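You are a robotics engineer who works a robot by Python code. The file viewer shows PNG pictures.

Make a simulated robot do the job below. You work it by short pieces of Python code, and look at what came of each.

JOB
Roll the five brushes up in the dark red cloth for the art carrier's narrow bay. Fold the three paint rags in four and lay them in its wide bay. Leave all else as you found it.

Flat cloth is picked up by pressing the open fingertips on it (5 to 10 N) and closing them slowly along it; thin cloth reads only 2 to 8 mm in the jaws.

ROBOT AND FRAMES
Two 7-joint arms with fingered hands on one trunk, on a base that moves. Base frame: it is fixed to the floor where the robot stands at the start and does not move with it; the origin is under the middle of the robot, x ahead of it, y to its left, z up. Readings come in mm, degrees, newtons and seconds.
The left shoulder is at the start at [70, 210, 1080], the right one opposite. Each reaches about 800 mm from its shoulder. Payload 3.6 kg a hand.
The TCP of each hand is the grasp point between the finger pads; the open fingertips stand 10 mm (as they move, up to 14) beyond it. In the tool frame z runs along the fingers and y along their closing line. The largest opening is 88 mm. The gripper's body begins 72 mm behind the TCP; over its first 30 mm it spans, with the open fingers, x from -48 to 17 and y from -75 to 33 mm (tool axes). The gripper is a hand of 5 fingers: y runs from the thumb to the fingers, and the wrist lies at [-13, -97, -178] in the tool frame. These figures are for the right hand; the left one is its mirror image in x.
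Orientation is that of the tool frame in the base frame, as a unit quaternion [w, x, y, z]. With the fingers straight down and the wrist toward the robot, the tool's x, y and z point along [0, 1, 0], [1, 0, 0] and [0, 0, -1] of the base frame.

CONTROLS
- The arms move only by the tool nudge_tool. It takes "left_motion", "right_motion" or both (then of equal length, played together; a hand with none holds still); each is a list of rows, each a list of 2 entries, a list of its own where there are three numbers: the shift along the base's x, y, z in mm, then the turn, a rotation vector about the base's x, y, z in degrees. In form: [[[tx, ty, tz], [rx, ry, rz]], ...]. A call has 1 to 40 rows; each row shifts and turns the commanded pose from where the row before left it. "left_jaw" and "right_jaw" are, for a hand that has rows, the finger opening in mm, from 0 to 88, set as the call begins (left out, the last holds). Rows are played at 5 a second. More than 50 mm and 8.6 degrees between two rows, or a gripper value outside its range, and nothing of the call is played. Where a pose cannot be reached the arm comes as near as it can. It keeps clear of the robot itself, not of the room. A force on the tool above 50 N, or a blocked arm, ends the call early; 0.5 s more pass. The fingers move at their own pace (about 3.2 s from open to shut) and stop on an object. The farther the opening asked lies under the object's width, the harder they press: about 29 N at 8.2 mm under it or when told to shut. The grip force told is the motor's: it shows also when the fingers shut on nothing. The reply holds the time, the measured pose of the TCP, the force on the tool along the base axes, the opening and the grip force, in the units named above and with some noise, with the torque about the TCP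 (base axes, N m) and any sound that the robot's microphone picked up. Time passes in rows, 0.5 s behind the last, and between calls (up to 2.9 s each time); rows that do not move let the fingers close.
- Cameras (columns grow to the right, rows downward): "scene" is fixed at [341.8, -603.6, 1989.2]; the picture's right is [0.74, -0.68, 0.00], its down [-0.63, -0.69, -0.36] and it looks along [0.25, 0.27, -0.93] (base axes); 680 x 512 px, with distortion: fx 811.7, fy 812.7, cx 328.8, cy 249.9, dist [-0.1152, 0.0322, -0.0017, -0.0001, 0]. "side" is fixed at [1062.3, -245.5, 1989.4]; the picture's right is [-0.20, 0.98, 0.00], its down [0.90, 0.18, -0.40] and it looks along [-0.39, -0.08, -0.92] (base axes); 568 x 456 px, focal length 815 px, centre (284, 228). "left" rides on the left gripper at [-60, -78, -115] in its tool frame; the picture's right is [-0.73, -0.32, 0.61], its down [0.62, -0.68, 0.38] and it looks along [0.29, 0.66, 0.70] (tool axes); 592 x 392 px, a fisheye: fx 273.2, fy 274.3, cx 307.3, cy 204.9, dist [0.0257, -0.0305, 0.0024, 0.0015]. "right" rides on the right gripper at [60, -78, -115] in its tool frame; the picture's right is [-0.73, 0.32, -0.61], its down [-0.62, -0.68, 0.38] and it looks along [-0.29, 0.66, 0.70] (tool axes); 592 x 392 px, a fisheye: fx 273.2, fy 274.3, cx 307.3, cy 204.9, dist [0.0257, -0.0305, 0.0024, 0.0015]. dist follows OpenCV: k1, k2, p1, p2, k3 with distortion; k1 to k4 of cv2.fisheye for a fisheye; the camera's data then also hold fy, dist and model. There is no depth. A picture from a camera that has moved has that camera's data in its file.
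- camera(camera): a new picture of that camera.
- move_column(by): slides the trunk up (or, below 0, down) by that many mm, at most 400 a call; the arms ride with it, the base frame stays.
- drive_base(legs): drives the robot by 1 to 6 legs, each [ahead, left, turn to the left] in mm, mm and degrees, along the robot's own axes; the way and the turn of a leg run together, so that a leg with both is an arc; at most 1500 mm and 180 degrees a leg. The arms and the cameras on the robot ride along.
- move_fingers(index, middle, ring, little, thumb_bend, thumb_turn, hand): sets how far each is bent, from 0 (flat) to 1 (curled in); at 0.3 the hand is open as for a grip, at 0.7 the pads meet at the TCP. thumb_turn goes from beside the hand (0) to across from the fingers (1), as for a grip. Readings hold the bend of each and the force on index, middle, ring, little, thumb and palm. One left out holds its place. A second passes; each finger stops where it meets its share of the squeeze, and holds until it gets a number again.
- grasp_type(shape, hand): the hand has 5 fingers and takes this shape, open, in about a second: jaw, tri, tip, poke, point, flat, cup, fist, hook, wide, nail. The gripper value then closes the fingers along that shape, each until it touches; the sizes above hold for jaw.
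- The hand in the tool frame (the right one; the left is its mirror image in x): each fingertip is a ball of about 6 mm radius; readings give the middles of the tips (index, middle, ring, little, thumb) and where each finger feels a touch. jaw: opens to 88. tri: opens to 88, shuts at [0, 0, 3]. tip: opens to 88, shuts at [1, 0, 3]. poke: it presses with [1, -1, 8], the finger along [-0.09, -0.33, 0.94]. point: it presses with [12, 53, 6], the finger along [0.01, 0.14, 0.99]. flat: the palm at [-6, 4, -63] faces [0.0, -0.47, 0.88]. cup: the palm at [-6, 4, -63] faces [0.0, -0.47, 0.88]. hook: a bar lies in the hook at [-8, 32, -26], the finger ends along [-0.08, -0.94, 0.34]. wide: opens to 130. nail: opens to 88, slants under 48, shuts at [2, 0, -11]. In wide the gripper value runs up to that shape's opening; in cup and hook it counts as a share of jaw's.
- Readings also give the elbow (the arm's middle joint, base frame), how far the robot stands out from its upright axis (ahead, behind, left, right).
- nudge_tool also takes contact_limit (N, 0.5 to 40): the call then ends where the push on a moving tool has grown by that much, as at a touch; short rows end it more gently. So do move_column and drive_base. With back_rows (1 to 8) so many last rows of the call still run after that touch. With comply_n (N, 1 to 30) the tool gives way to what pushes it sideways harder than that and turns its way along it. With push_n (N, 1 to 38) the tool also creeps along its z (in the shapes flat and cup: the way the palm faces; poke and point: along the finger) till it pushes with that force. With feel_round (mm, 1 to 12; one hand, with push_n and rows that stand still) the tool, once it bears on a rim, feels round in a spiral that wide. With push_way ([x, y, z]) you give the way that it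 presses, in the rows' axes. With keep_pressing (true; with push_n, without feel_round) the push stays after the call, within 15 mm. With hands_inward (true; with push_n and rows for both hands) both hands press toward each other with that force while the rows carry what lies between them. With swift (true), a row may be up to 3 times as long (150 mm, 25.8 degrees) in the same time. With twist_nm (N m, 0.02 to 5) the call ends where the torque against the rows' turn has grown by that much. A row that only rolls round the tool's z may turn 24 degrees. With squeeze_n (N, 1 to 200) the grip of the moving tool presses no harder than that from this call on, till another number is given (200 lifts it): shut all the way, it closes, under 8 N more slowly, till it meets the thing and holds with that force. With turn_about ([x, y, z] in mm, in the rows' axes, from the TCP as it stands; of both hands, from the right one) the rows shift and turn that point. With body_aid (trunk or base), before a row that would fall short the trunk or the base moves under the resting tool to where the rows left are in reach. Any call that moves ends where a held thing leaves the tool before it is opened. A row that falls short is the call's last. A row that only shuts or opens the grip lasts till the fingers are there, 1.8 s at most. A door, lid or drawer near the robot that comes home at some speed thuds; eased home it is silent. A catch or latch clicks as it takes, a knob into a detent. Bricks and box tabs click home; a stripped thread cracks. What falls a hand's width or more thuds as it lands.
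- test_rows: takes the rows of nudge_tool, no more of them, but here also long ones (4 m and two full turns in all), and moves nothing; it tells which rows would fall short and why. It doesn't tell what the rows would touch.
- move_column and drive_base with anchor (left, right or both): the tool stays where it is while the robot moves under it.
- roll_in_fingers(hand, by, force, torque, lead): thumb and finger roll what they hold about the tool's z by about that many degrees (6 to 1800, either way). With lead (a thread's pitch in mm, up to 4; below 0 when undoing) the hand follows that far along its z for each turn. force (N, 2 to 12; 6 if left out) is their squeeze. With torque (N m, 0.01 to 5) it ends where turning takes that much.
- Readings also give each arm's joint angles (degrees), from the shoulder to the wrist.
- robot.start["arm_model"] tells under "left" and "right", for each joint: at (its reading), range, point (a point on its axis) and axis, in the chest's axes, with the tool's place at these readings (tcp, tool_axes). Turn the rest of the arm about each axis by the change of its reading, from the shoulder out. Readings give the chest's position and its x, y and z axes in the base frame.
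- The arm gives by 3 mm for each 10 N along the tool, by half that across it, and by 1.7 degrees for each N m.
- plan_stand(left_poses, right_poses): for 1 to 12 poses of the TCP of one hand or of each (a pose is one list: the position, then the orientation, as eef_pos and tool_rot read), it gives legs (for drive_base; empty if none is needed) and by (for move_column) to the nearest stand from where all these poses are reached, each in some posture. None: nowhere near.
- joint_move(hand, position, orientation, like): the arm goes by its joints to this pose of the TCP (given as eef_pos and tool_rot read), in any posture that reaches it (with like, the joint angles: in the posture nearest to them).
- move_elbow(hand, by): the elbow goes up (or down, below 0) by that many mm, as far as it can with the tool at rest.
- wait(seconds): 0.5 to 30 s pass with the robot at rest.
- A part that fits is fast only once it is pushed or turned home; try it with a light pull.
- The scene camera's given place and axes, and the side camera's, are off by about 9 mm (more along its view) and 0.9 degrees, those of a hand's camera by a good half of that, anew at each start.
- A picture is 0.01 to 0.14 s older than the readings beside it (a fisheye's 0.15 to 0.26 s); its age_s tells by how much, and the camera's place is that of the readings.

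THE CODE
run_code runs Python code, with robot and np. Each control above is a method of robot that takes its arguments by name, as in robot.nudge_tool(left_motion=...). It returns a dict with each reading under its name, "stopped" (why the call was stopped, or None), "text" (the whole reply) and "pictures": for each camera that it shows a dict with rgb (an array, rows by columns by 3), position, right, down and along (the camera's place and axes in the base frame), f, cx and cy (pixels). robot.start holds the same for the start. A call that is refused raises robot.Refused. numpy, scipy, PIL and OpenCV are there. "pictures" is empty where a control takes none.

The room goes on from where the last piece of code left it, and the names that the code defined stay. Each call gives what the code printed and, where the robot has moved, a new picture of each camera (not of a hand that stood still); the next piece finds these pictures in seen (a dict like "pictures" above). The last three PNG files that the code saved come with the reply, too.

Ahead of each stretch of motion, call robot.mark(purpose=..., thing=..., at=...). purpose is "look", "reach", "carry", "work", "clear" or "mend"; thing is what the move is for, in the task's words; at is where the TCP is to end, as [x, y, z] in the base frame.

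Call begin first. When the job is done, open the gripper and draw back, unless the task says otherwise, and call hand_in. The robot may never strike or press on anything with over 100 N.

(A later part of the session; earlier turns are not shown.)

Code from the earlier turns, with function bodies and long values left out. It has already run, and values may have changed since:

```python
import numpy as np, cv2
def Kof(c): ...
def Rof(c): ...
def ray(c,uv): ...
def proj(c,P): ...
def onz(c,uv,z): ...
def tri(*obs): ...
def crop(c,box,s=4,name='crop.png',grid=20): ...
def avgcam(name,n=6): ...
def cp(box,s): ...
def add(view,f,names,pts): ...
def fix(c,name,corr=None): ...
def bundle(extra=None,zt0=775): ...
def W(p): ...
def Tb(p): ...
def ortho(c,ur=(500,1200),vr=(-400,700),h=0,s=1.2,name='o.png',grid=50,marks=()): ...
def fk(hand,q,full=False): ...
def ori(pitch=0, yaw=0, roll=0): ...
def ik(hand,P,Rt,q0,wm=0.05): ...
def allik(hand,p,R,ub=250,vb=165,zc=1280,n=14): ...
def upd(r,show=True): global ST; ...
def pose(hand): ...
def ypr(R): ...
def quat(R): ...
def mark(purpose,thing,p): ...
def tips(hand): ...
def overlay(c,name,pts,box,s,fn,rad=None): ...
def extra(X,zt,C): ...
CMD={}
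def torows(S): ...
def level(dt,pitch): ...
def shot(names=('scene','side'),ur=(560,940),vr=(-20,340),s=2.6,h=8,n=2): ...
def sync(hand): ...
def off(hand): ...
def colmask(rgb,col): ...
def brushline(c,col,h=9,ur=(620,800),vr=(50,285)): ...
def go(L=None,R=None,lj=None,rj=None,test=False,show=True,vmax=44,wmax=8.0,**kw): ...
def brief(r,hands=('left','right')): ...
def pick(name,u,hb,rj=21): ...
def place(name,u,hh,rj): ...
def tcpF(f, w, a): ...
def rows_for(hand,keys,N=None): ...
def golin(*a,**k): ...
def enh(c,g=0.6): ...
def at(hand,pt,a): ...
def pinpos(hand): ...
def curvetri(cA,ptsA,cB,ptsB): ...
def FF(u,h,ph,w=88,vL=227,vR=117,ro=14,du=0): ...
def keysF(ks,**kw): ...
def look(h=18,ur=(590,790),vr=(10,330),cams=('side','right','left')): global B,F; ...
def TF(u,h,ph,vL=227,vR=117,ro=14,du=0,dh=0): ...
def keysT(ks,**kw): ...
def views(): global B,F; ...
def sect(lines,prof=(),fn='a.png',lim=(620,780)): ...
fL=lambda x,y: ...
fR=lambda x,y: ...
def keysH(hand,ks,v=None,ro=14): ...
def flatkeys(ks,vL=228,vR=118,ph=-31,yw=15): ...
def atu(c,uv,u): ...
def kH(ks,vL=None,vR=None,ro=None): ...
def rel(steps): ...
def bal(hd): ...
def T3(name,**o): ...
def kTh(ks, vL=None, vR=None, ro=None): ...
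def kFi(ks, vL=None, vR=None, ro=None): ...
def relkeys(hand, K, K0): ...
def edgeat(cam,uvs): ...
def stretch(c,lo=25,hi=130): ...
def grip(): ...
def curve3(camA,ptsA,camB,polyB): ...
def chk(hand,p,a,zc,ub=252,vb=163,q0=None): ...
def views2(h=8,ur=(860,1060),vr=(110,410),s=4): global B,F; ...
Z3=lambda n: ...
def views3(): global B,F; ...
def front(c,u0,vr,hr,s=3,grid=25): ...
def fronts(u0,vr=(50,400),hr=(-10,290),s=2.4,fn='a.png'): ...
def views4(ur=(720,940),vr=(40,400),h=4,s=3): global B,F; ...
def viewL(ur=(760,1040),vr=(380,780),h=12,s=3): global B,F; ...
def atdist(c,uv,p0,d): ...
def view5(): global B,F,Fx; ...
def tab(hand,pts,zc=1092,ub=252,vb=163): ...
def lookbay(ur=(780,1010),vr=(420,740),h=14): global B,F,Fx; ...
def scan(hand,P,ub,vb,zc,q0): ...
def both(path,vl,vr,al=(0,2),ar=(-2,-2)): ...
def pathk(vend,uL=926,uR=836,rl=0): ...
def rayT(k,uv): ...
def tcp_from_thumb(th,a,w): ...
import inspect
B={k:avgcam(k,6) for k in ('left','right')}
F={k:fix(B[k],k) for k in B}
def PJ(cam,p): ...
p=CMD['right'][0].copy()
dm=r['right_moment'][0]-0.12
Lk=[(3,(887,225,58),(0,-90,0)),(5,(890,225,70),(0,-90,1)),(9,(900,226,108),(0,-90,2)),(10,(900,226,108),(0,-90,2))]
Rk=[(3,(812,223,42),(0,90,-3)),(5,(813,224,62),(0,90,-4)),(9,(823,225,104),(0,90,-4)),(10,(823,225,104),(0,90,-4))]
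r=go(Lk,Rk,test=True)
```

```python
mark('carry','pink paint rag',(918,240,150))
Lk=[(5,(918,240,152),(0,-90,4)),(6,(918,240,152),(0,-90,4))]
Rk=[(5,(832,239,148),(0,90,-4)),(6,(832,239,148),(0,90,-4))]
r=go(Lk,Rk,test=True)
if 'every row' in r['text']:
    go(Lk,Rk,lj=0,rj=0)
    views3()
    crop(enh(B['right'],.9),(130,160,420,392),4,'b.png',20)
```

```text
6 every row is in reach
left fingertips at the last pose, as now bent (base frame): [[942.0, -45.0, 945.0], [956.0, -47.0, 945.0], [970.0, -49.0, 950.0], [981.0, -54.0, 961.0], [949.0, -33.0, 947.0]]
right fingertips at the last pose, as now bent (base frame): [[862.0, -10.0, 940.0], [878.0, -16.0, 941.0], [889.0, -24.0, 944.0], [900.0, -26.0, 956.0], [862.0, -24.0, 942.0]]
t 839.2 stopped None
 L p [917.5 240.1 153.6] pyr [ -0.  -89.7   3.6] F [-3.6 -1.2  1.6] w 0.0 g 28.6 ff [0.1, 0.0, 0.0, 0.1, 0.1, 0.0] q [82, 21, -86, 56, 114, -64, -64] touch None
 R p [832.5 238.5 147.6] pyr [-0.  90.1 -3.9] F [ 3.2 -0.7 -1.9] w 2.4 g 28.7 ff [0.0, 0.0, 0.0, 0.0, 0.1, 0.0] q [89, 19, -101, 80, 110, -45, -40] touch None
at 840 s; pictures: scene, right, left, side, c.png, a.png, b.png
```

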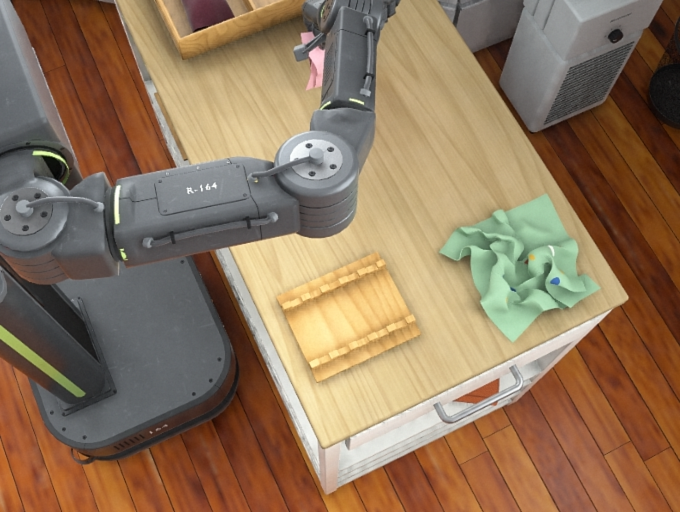

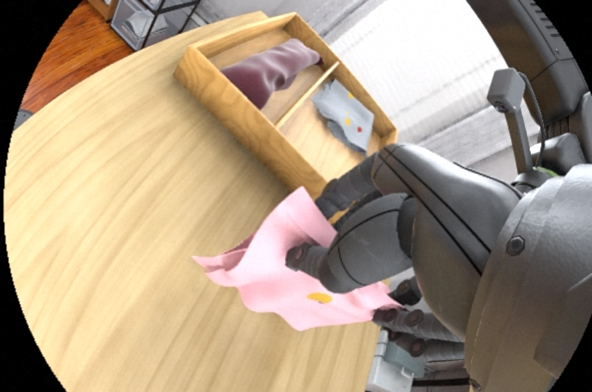

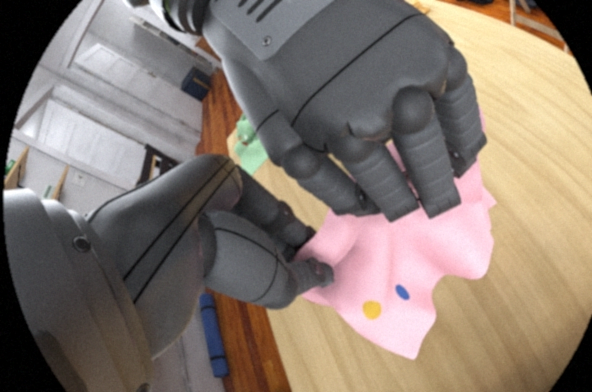

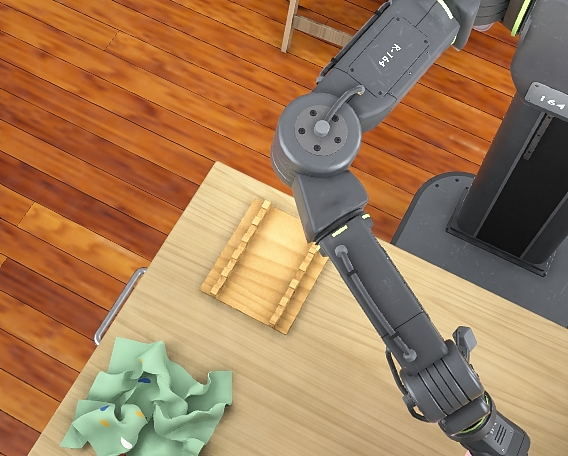

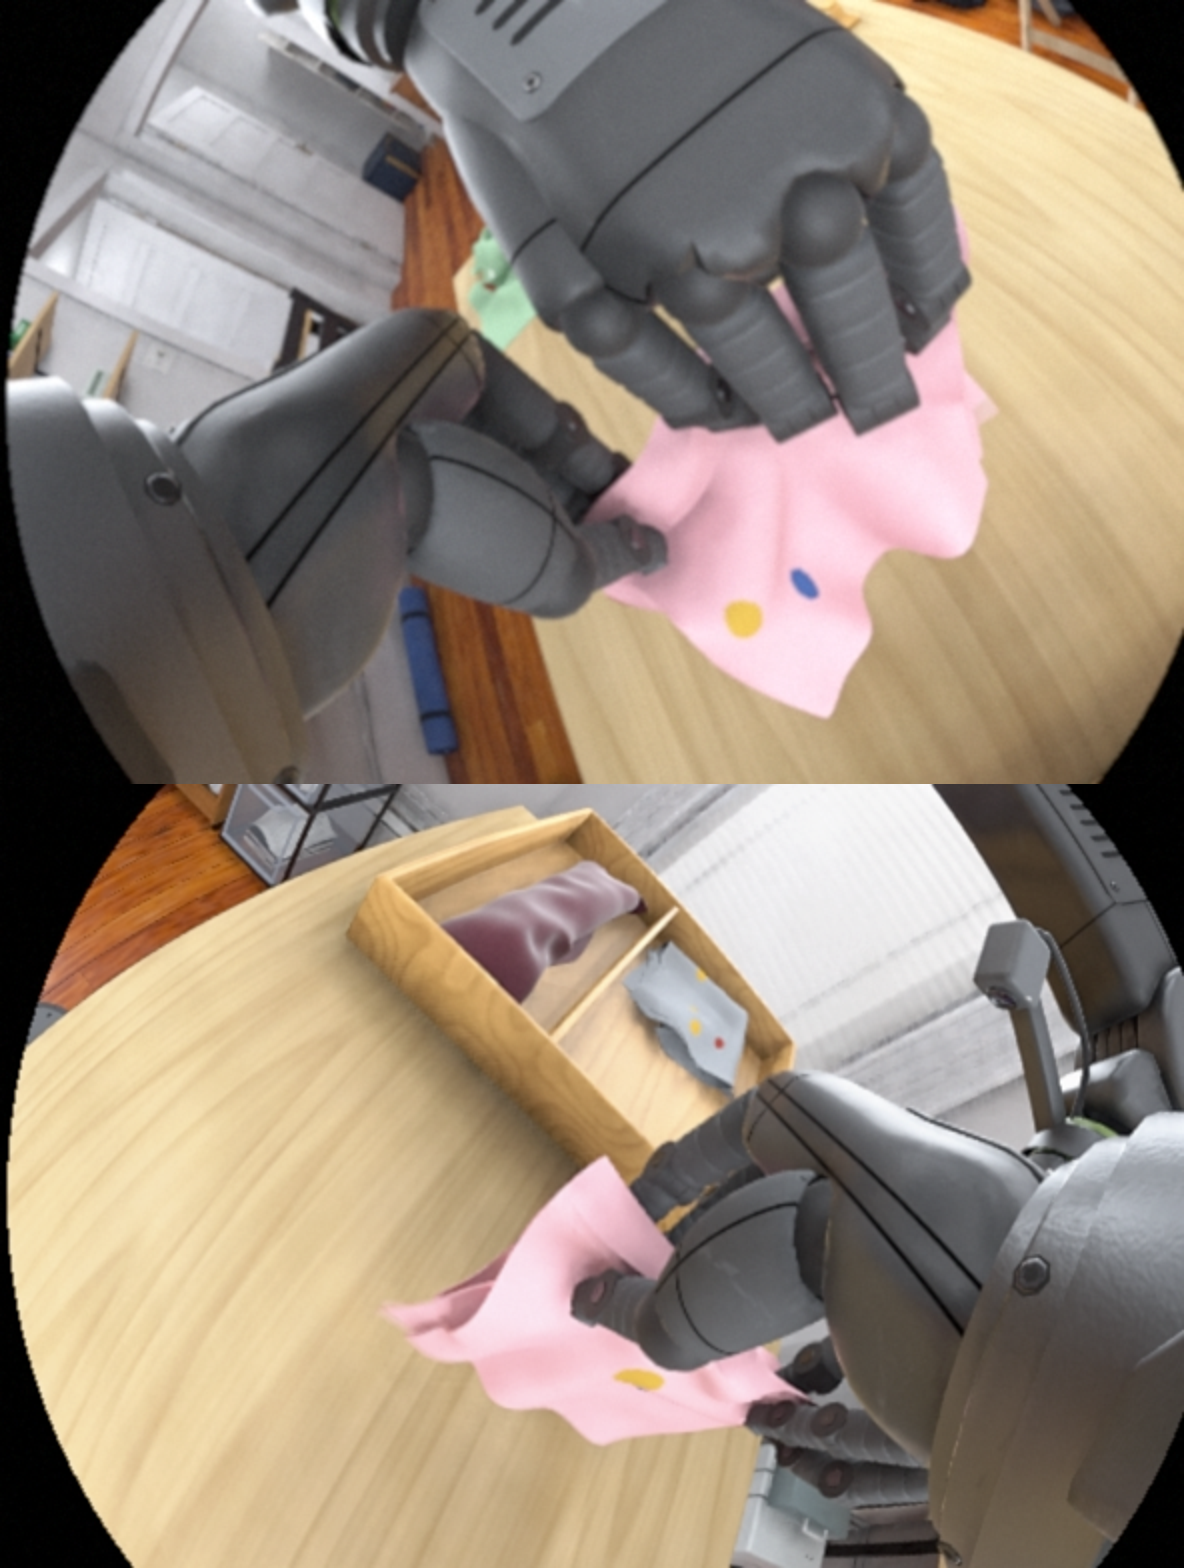

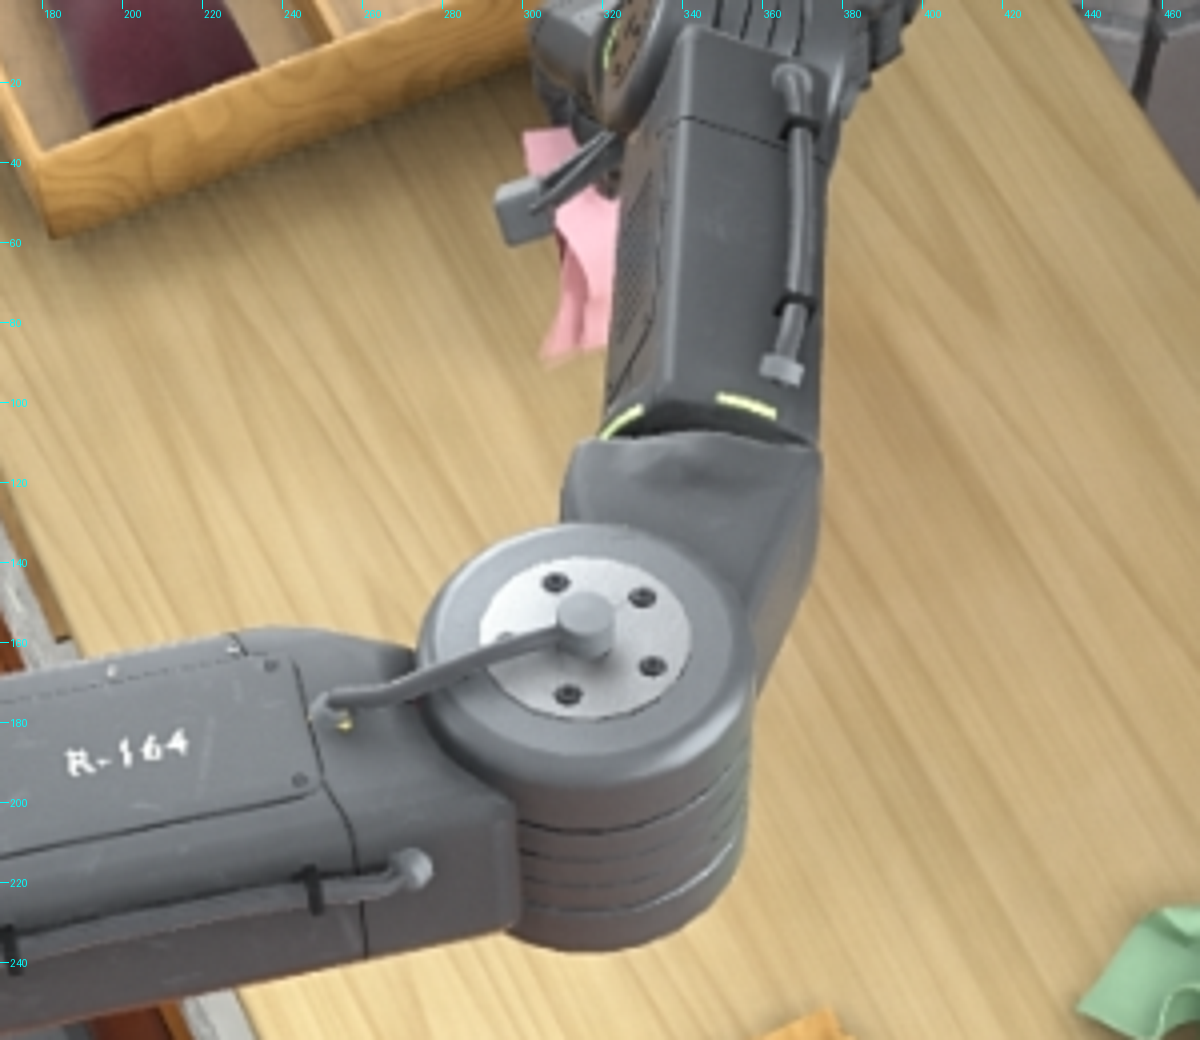

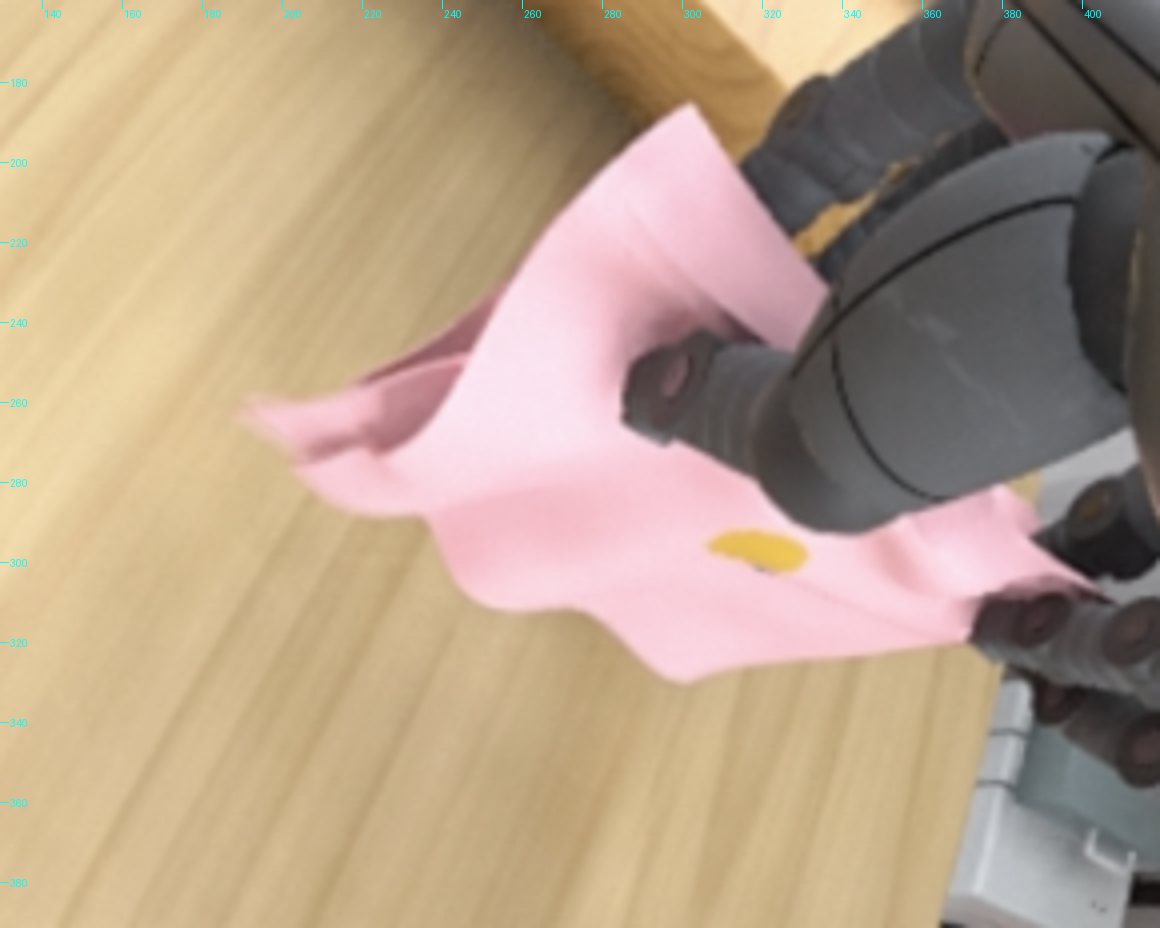

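```python
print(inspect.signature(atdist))
Fx=F
def ray_pts(cam,uv,hs):
    c=Fx[cam]
    out=[]
    import scipy.optimize as so
    for h in hs:
        f=lambda x: proj(c,W(np.array([x[0],x[1],h])+np.array([2.7,0,-2]))[None])[0]-np.array(uv)
        s=so.least_squares(f,[880,240]); out.append([*s.x.round(0),h])
    return np.array(out)
pL=np.array([917.5,240,148]); pR=np.array([832.5,238.5,142])
for nm,cam,uv,P in (('left flank far corner','left',(415,358),pL),('left flank near corner top','left',(478,278),pR),('left near lower','left',(497,205),pR),('right far corner','right',(300,330),pL),('right near corner','right',(203,276),pR),('near lower','right',(192,260),pR),('yellow','left',(372,309),pL),('blue','left',(402,291),pL)):
    q=ray_pts(cam,uv,(120,100,80,60,40,20)); print(nm,[(tuple(int(x) for x in a),int(np.linalg.norm(a-P))) for a in q])
```

```text
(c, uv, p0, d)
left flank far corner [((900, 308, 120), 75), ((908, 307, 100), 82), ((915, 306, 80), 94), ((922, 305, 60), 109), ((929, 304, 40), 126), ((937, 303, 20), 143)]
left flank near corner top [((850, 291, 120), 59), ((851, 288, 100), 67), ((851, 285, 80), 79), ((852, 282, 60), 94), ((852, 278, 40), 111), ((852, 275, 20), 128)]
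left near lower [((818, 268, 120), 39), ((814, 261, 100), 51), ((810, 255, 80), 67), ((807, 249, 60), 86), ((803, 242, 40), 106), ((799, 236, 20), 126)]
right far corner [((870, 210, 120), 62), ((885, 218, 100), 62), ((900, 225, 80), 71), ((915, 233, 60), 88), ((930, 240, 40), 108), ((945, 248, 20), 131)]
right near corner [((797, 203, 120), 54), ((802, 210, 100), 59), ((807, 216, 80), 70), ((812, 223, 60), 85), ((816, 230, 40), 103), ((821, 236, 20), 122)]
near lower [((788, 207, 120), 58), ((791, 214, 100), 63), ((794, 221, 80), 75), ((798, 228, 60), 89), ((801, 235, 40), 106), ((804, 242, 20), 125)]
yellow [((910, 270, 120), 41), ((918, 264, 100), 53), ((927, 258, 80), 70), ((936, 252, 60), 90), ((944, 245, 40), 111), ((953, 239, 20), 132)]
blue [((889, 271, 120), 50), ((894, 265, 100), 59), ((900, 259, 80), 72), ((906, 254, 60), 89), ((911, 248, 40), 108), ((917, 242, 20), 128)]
at 840 s; pictures: none, as the robot has not moved
```

```python
def fk(path,uL,d,rl,rr,dv=0):
    return [(n,(uL,v-dv,h+3),(0,-90,rl)) for n,v,h in path],[(n,(uL-d,v-dv-1,h),(0,90,rr)) for n,v,h in path]
for uL,rl in ((928,6),(928,8),(925,6)):
    L,R=fk([(3,240,122),(6,265,105),(9,290,78),(12,320,55),(15,350,46),(17,372,42)],uL,83,rl,-5)
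    print(uL,rl); r=go(L,R,test=True)
```

```text
928 6
17 every row is in reach
left fingertips at the last pose, as now bent (base frame): [[990.0, 78.0, 837.0], [1005.0, 76.0, 838.0], [1019.0, 74.0, 843.0], [1030.0, 69.0, 856.0], [997.0, 89.0, 840.0]]
right fingertips at the last pose, as now bent (base frame): [[913.0, 112.0, 834.0], [930.0, 106.0, 836.0], [940.0, 99.0, 838.0], [951.0, 96.0, 850.0], [914.0, 98.0, 837.0]]
928 8
17 every row is in reach
left fingertips at the last pose, as now bent (base frame): [[990.0, 78.0, 837.0], [1005.0, 76.0, 838.0], [1019.0, 74.0, 844.0], [1029.0, 69.0, 857.0], [997.0, 89.0, 840.0]]
right fingertips at the last pose, as now bent (base frame): [[913.0, 112.0, 834.0], [930.0, 106.0, 836.0], [940.0, 99.0, 838.0], [951.0, 96.0, 850.0], [914.0, 98.0, 837.0]]
925 6
17 every row is in reach
left fingertips at the last pose, as now bent (base frame): [[987.0, 79.0, 837.0], [1002.0, 77.0, 838.0], [1016.0, 75.0, 843.0], [1027.0, 70.0, 856.0], [994.0, 90.0, 840.0]]
right fingertips at the last pose, as now bent (base frame): [[910.0, 113.0, 834.0], [927.0, 107.0, 836.0], [938.0, 100.0, 838.0], [948.0, 97.0, 850.0], [911.0, 99.0, 837.0]]
at 841 s; pictures: scene, side
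```

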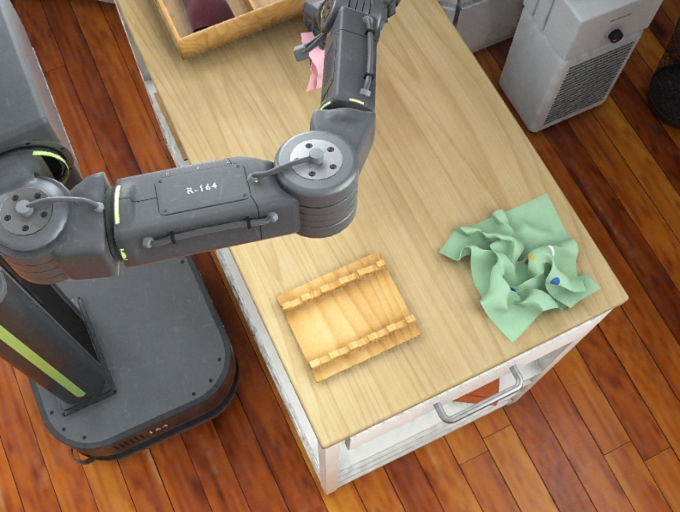

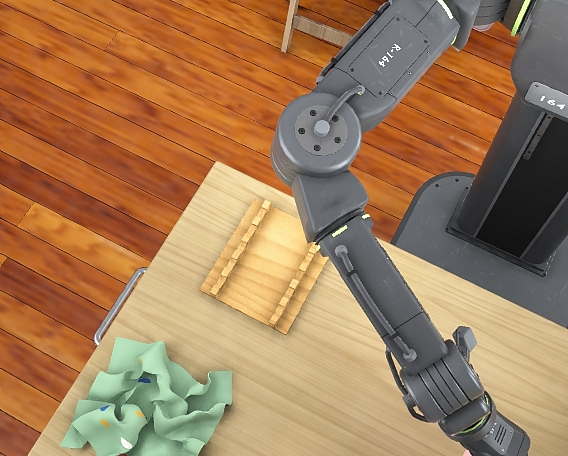

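```python
mark('carry','pink paint rag',(927,415,125))
L,R=fk([(3,242,122)],927,83,6,-5)
go(L,R,lj=0,rj=0)
r=robot.drive_base(legs=[[0,172,0]]); upd(r); sync('left'); sync('right')
print(Tb(np.array(r['chest position'])))
views3()
```

```text
t 842.5 stopped None
 L p [927.  241.7 125.8] pyr [  0.1 -89.6   5.4] F [-1.3  0.1  2.6] w 0.0 g 29.0 ff [0.1, 0.0, 0.1, 0.0, 0.1, 0.0] q [79, 19, -86, 53, 112, -61, -68] touch None
 R p [843.9 240.8 121.2] pyr [ 0.1 89.8 -4.8] F [ 2.1 -0.2 -1. ] w 2.4 g 29.2 ff [0.0, 0.0, 0.0, 0.1, 0.1, 0.1] q [85, 17, -101, 76, 109, -44, -43] touch None
t 844.5 stopped None
 L p [926.5 415.2 126.2] pyr [ -0.1 -89.5   5.5] F [-0.5 -0.1  2. ] w 0.0 g 29.1 ff [0.0, 0.0, 0.0, 0.0, 0.1, 0.0] q [79, 19, -85, 53, 112, -61, -68] touch None
 R p [843.5 413.6 121. ] pyr [ 0.2 89.9 -4.8] F [ 2.5 -0.2 -1.6] w 2.4 g 28.7 ff [0.0, 0.0, 0.1, 0.0, 0.0, 0.0] q [85, 17, -101, 76, 109, -44, -43] touch None
[301.3 361.1 398.2]
at 845 s; pictures: scene, right, left, side, c.png, a.png
```

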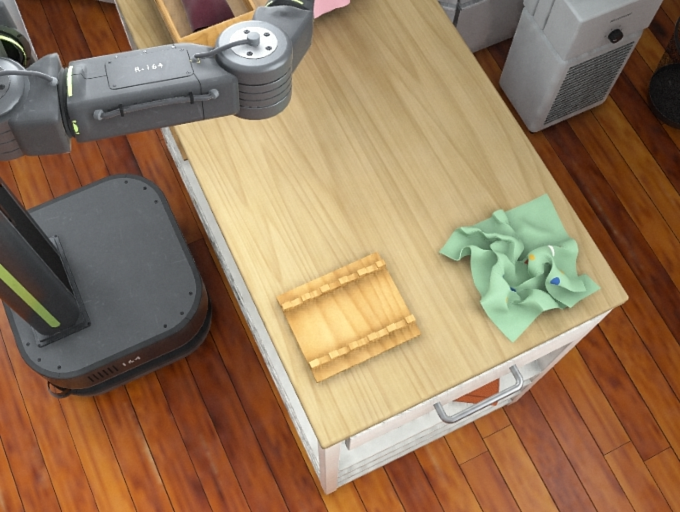

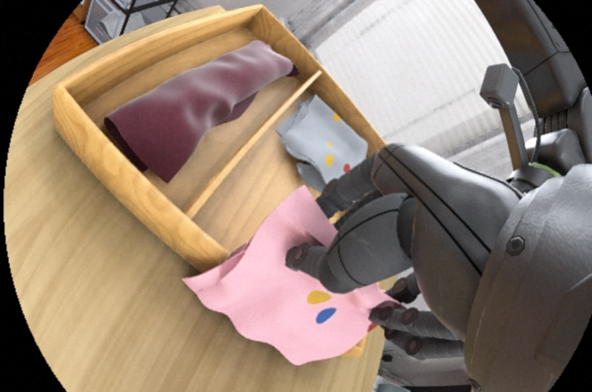

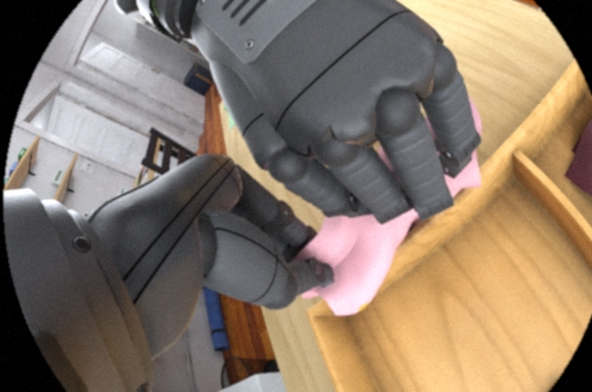

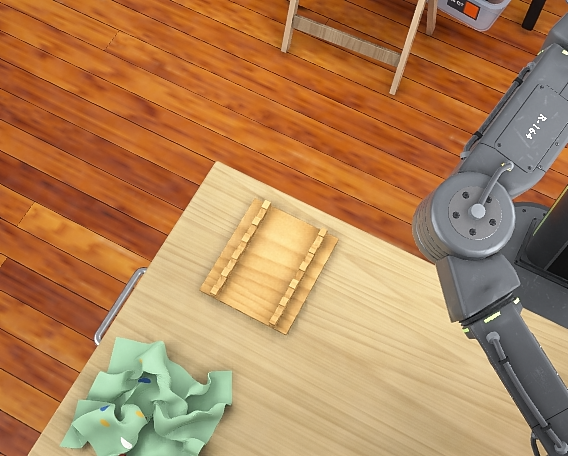

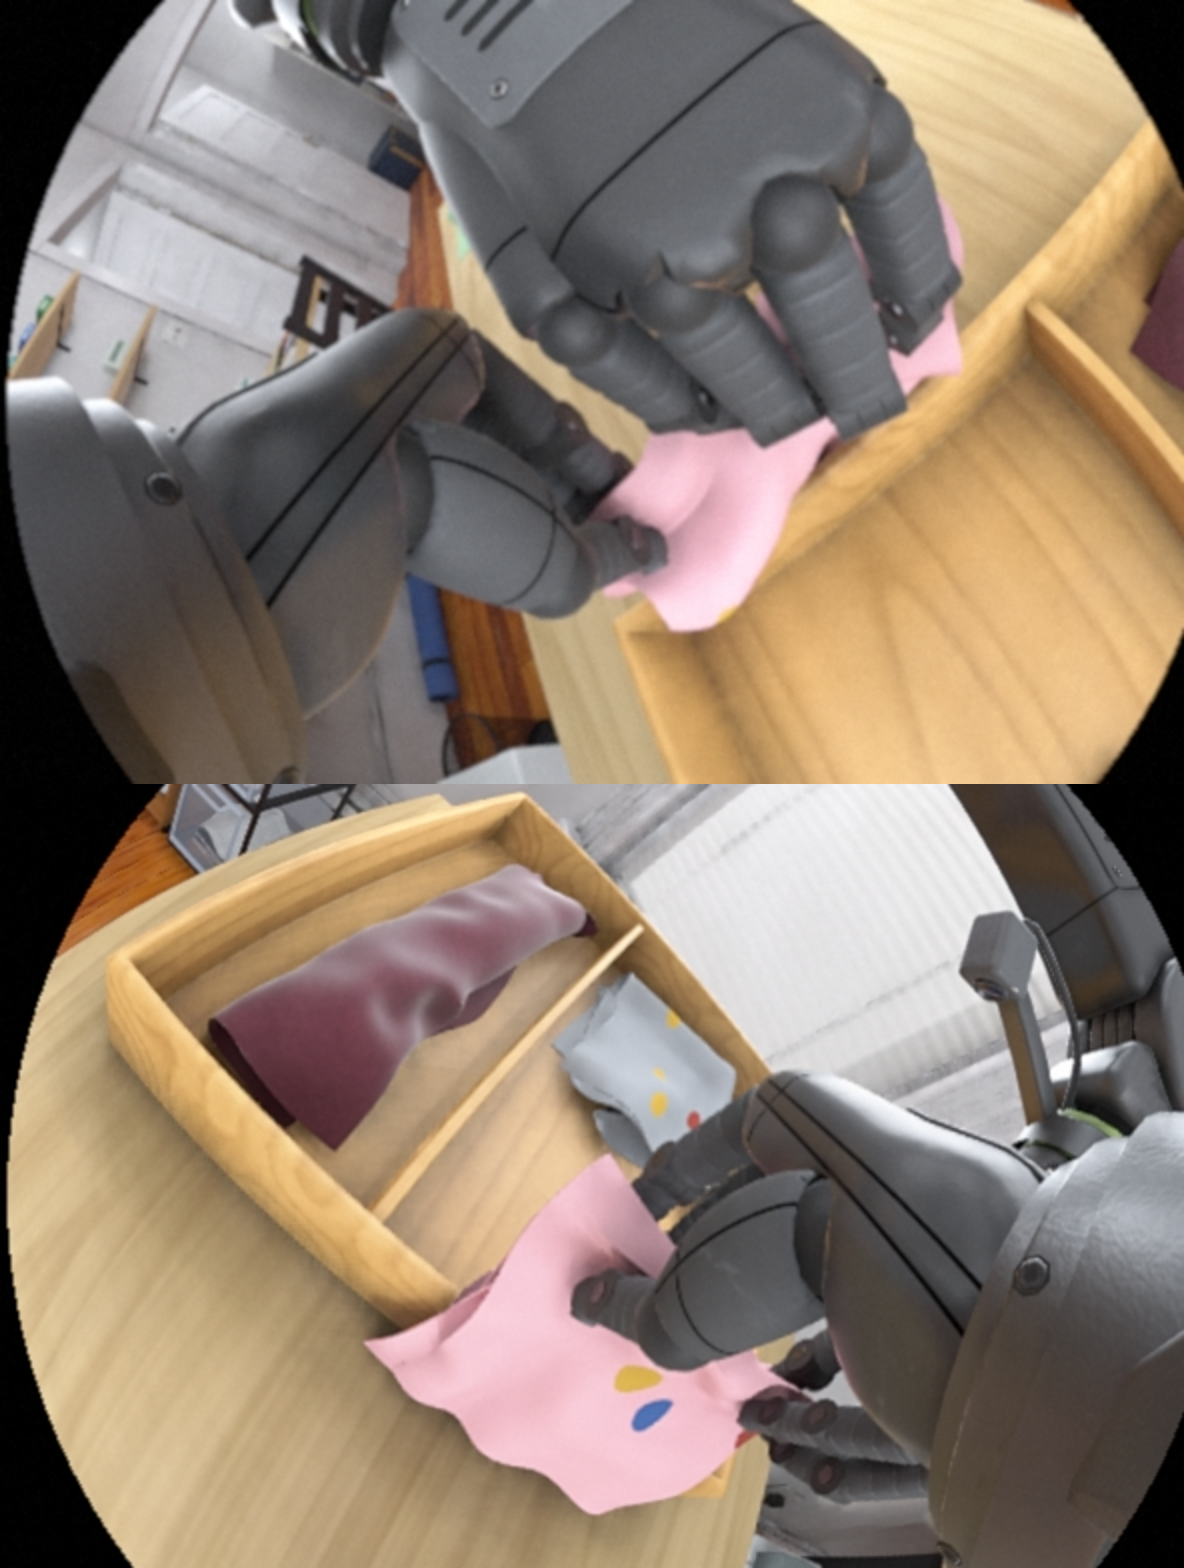

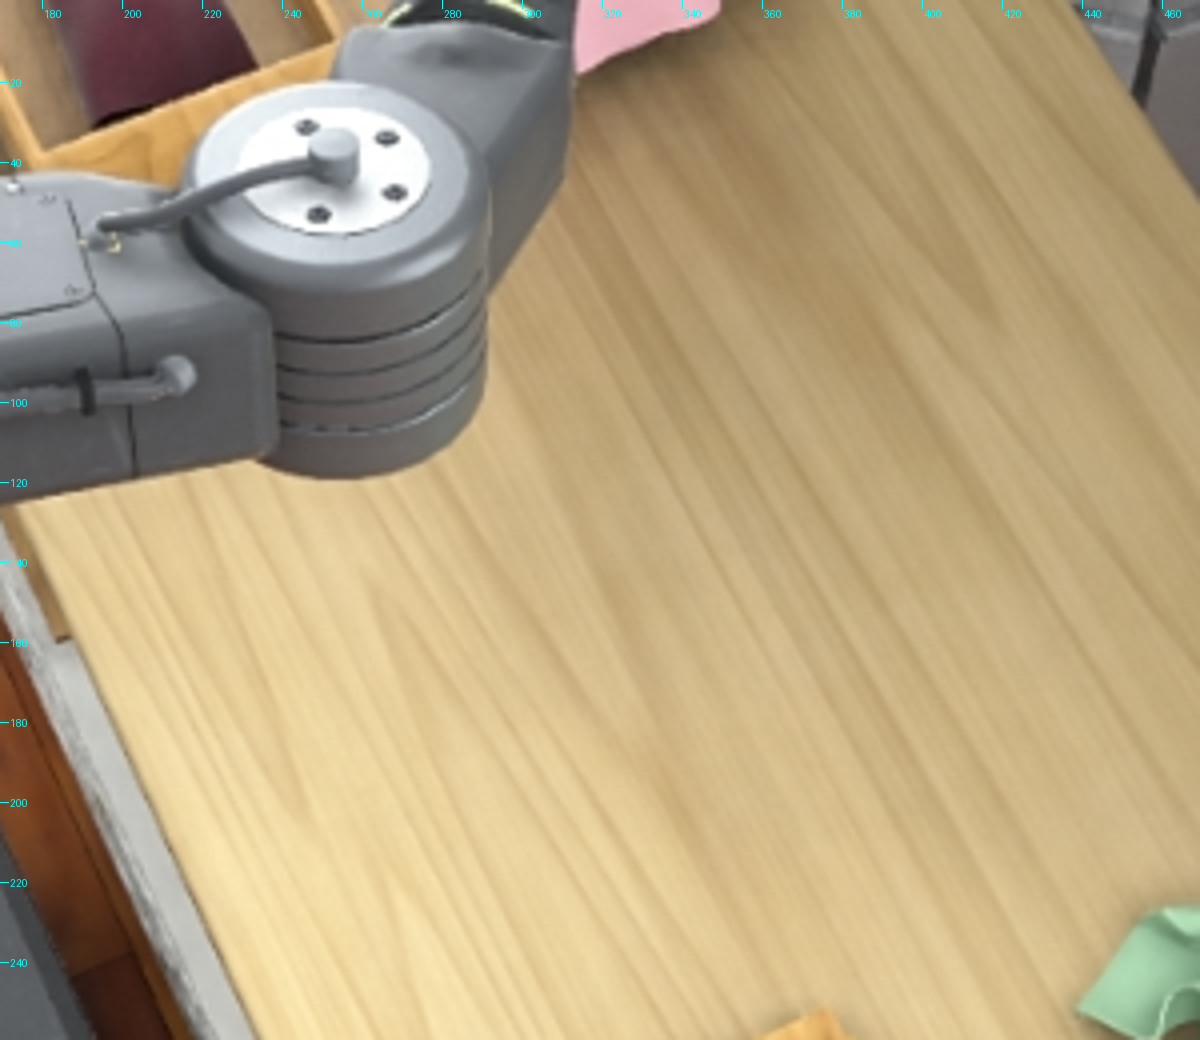

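```python
mark('carry','pink paint rag',(927,512,56))
L,R=fk([(3,440,104),(6,465,82),(9,490,63),(12,512,54),(13,512,54)],927,83,6,-5)
r=go(L,R,test=True)
if 'every row' in r['text']:
    go(L,R,lj=0,rj=0)
    views3()
    ortho(F['right'],(760,1010),(370,640),20,4,'b.png',25)
```

```text
13 every row is in reach
left fingertips at the last pose, as now bent (base frame): [[1030.0, 211.0, 849.0], [1045.0, 209.0, 849.0], [1059.0, 207.0, 855.0], [1070.0, 202.0, 867.0], [1037.0, 222.0, 851.0]]
right fingertips at the last pose, as now bent (base frame): [[954.0, 246.0, 847.0], [971.0, 239.0, 849.0], [981.0, 233.0, 852.0], [992.0, 230.0, 863.0], [955.0, 232.0, 849.0]]
t 847.5 stopped None
 L p [926.8 511.6  57.4] pyr [  0.1 -90.    6.1] F [-1.2 -1.   2.2] w 0.0 g 28.9 ff [0.0, 0.1, 0.0, 0.1, 0.1, 0.0] q [71, 26, -81, 47, 113, -64, -84] touch None
 R p [844.1 510.8  53.6] pyr [ 0.3 89.9 -4.7] F [ 1.8 -0.8 -1.1] w 2.2 g 29.1 ff [0.0, 0.1, 0.1, 0.1, 0.0, 0.0] q [76, -2, -98, 53, 106, -44, -46] touch None
at 847 s; pictures: scene, right, left, side, c.png, a.png, b.png
```

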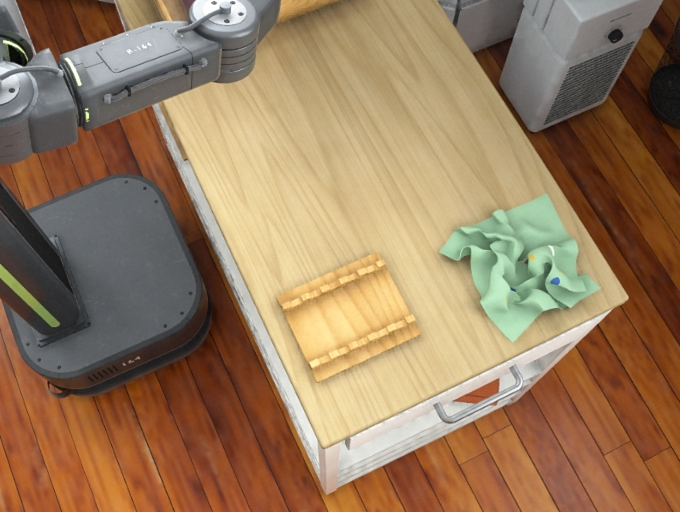

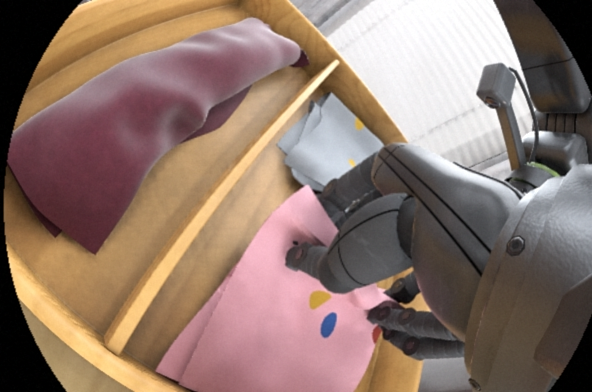

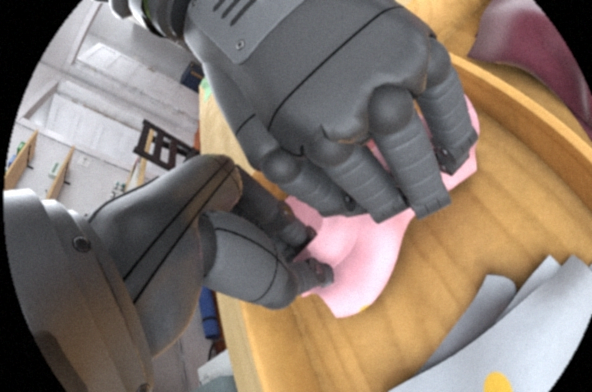

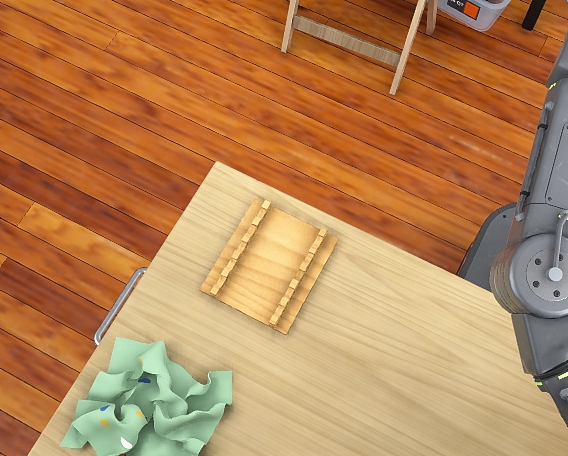

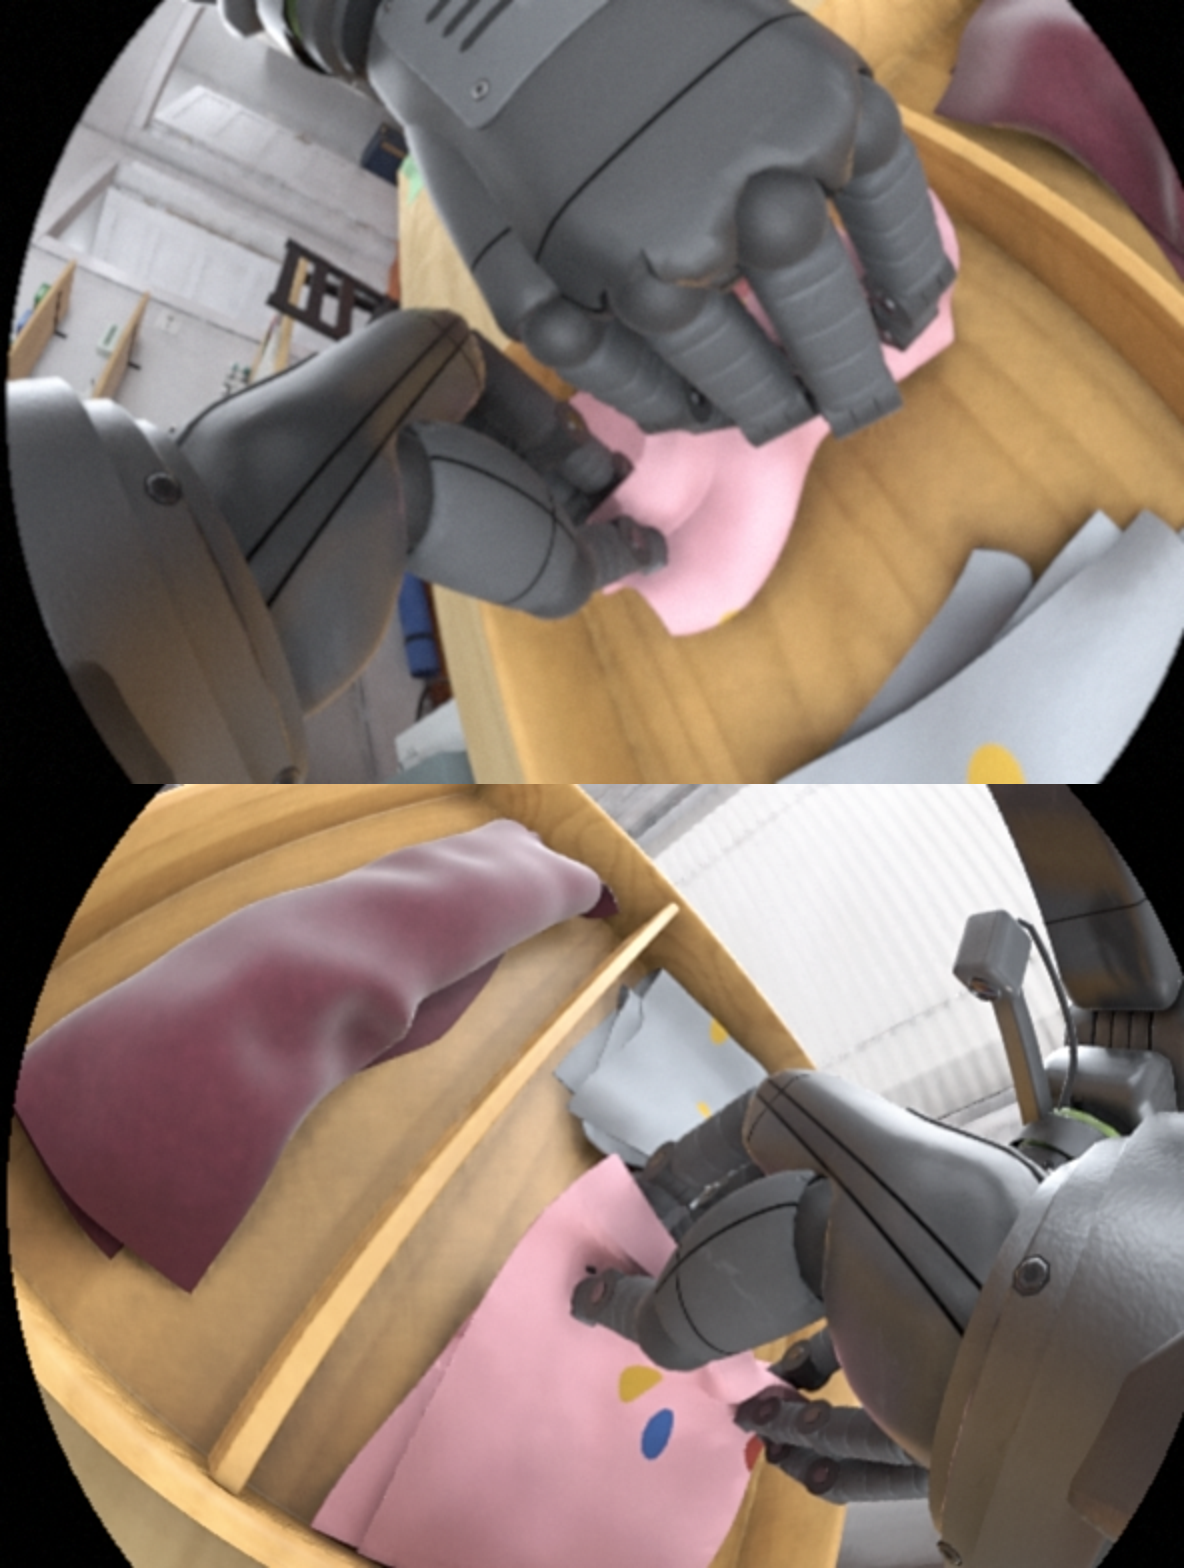

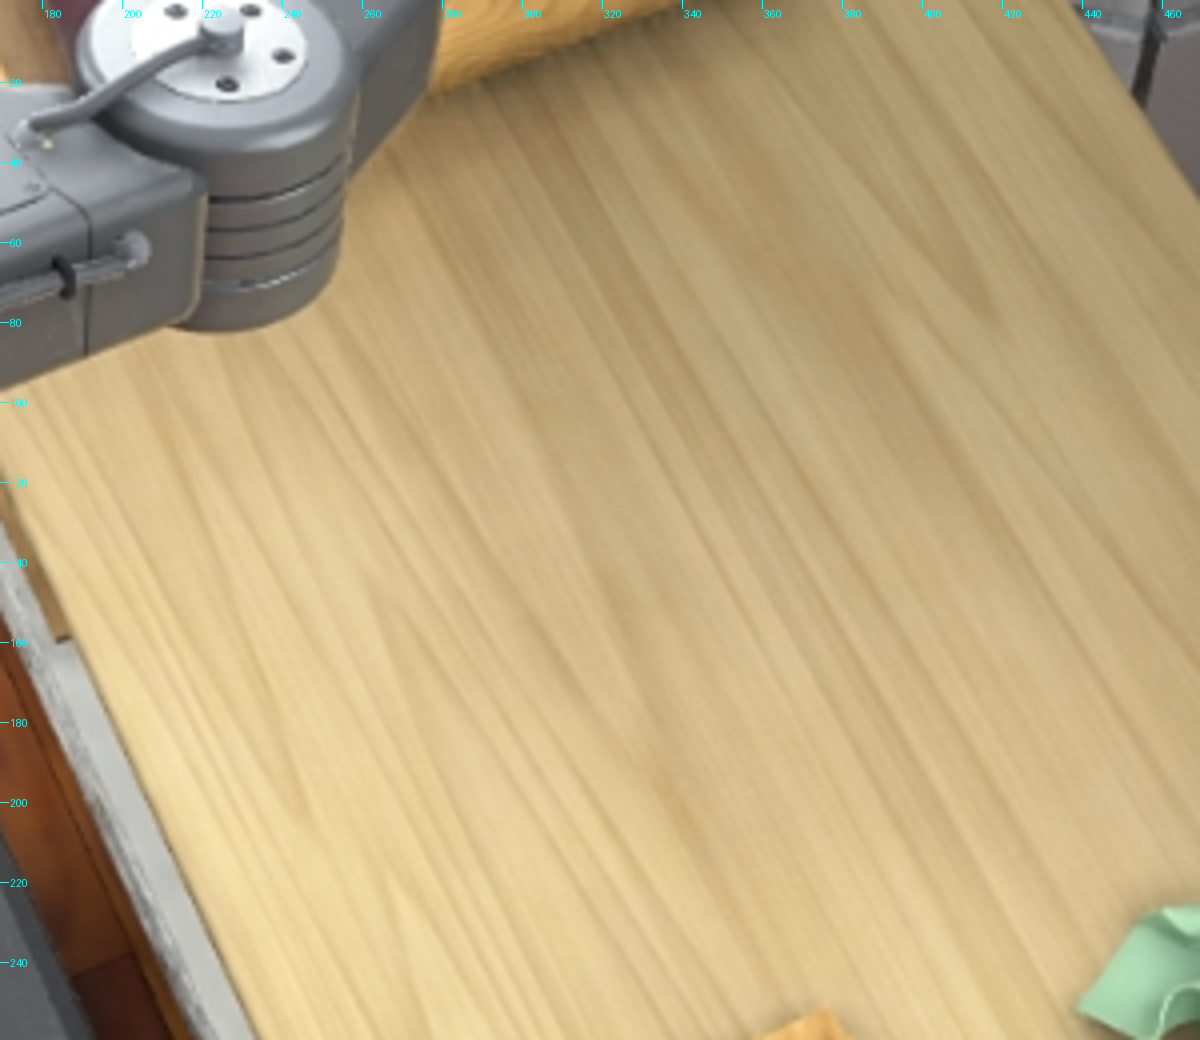

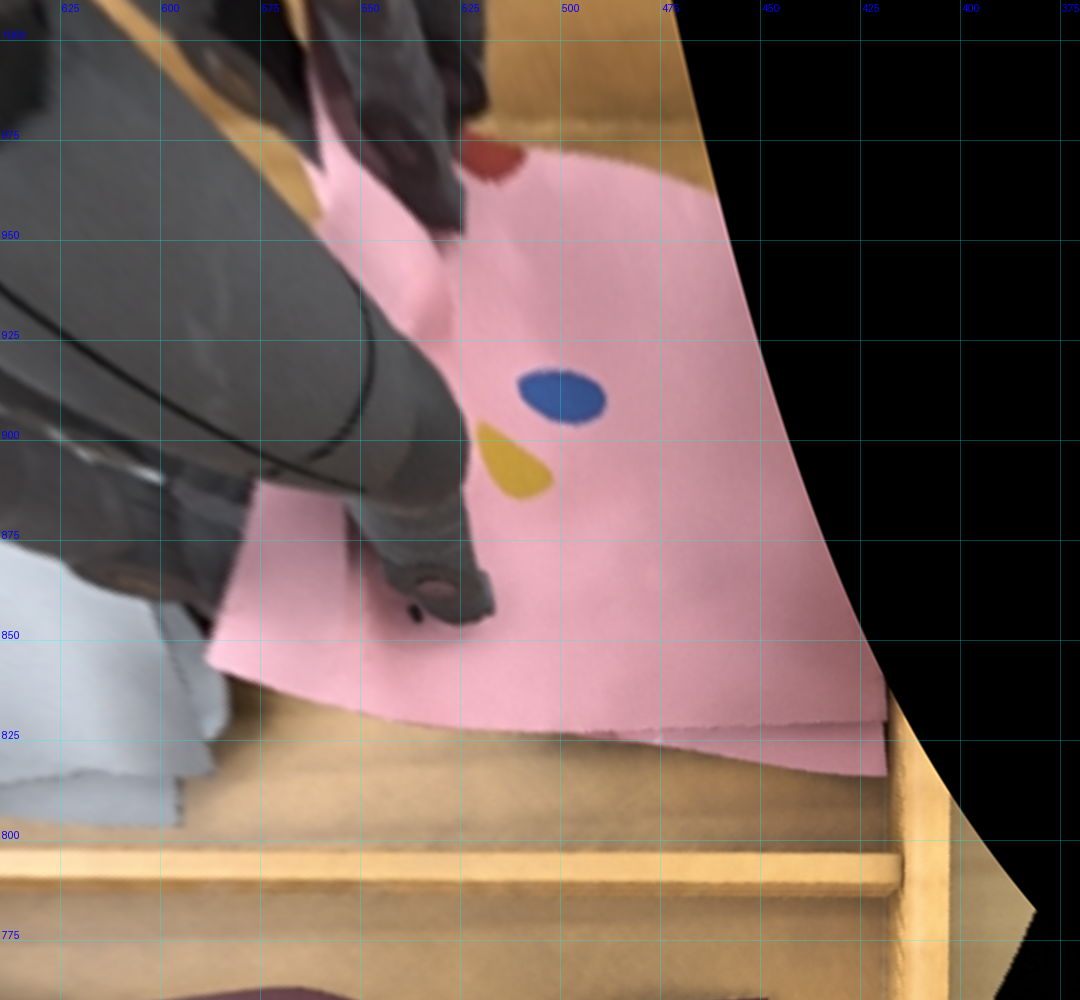

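```python
mark('carry','pink paint rag',(927,531,44))
L,R=fk([(3,524,48),(5,531,42),(6,531,42)],927,83,6,-5)
r=go(L,R,test=True)
if 'every row' in r['text']:
    go(L,R,lj=0,rj=0)
    views3()
    ortho(F['right'],(760,1010),(370,640),18,4,'b.png',25)
```

```text
6 every row is in reach
left fingertips at the last pose, as now bent (base frame): [[1036.0, 229.0, 837.0], [1051.0, 227.0, 838.0], [1064.0, 225.0, 843.0], [1075.0, 220.0, 855.0], [1043.0, 241.0, 839.0]]
right fingertips at the last pose, as now bent (base frame): [[960.0, 264.0, 835.0], [977.0, 257.0, 837.0], [987.0, 251.0, 840.0], [997.0, 248.0, 851.0], [960.0, 250.0, 838.0]]
t 848.9 stopped None
 L p [926.8 530.7  45.2] pyr [  0.1 -90.    6.1] F [-0.2 -1.2  2.2] w 0.0 g 29.2 ff [0.1, 0.0, 0.0, 0.0, 0.1, 0.0] q [70, 26, -80, 43, 114, -65, -88] touch None
 R p [844.4 529.9  41.9] pyr [ 0.2 89.8 -4.8] F [ 1.8 -0.9 -0.4] w 2.2 g 29.2 ff [0.1, 0.1, 0.1, 0.0, 0.0, 0.0] q [72, -7, -94, 45, 102, -46, -49] touch None
at 850 s; pictures: scene, right, left, side, c.png, a.png, b.png
```

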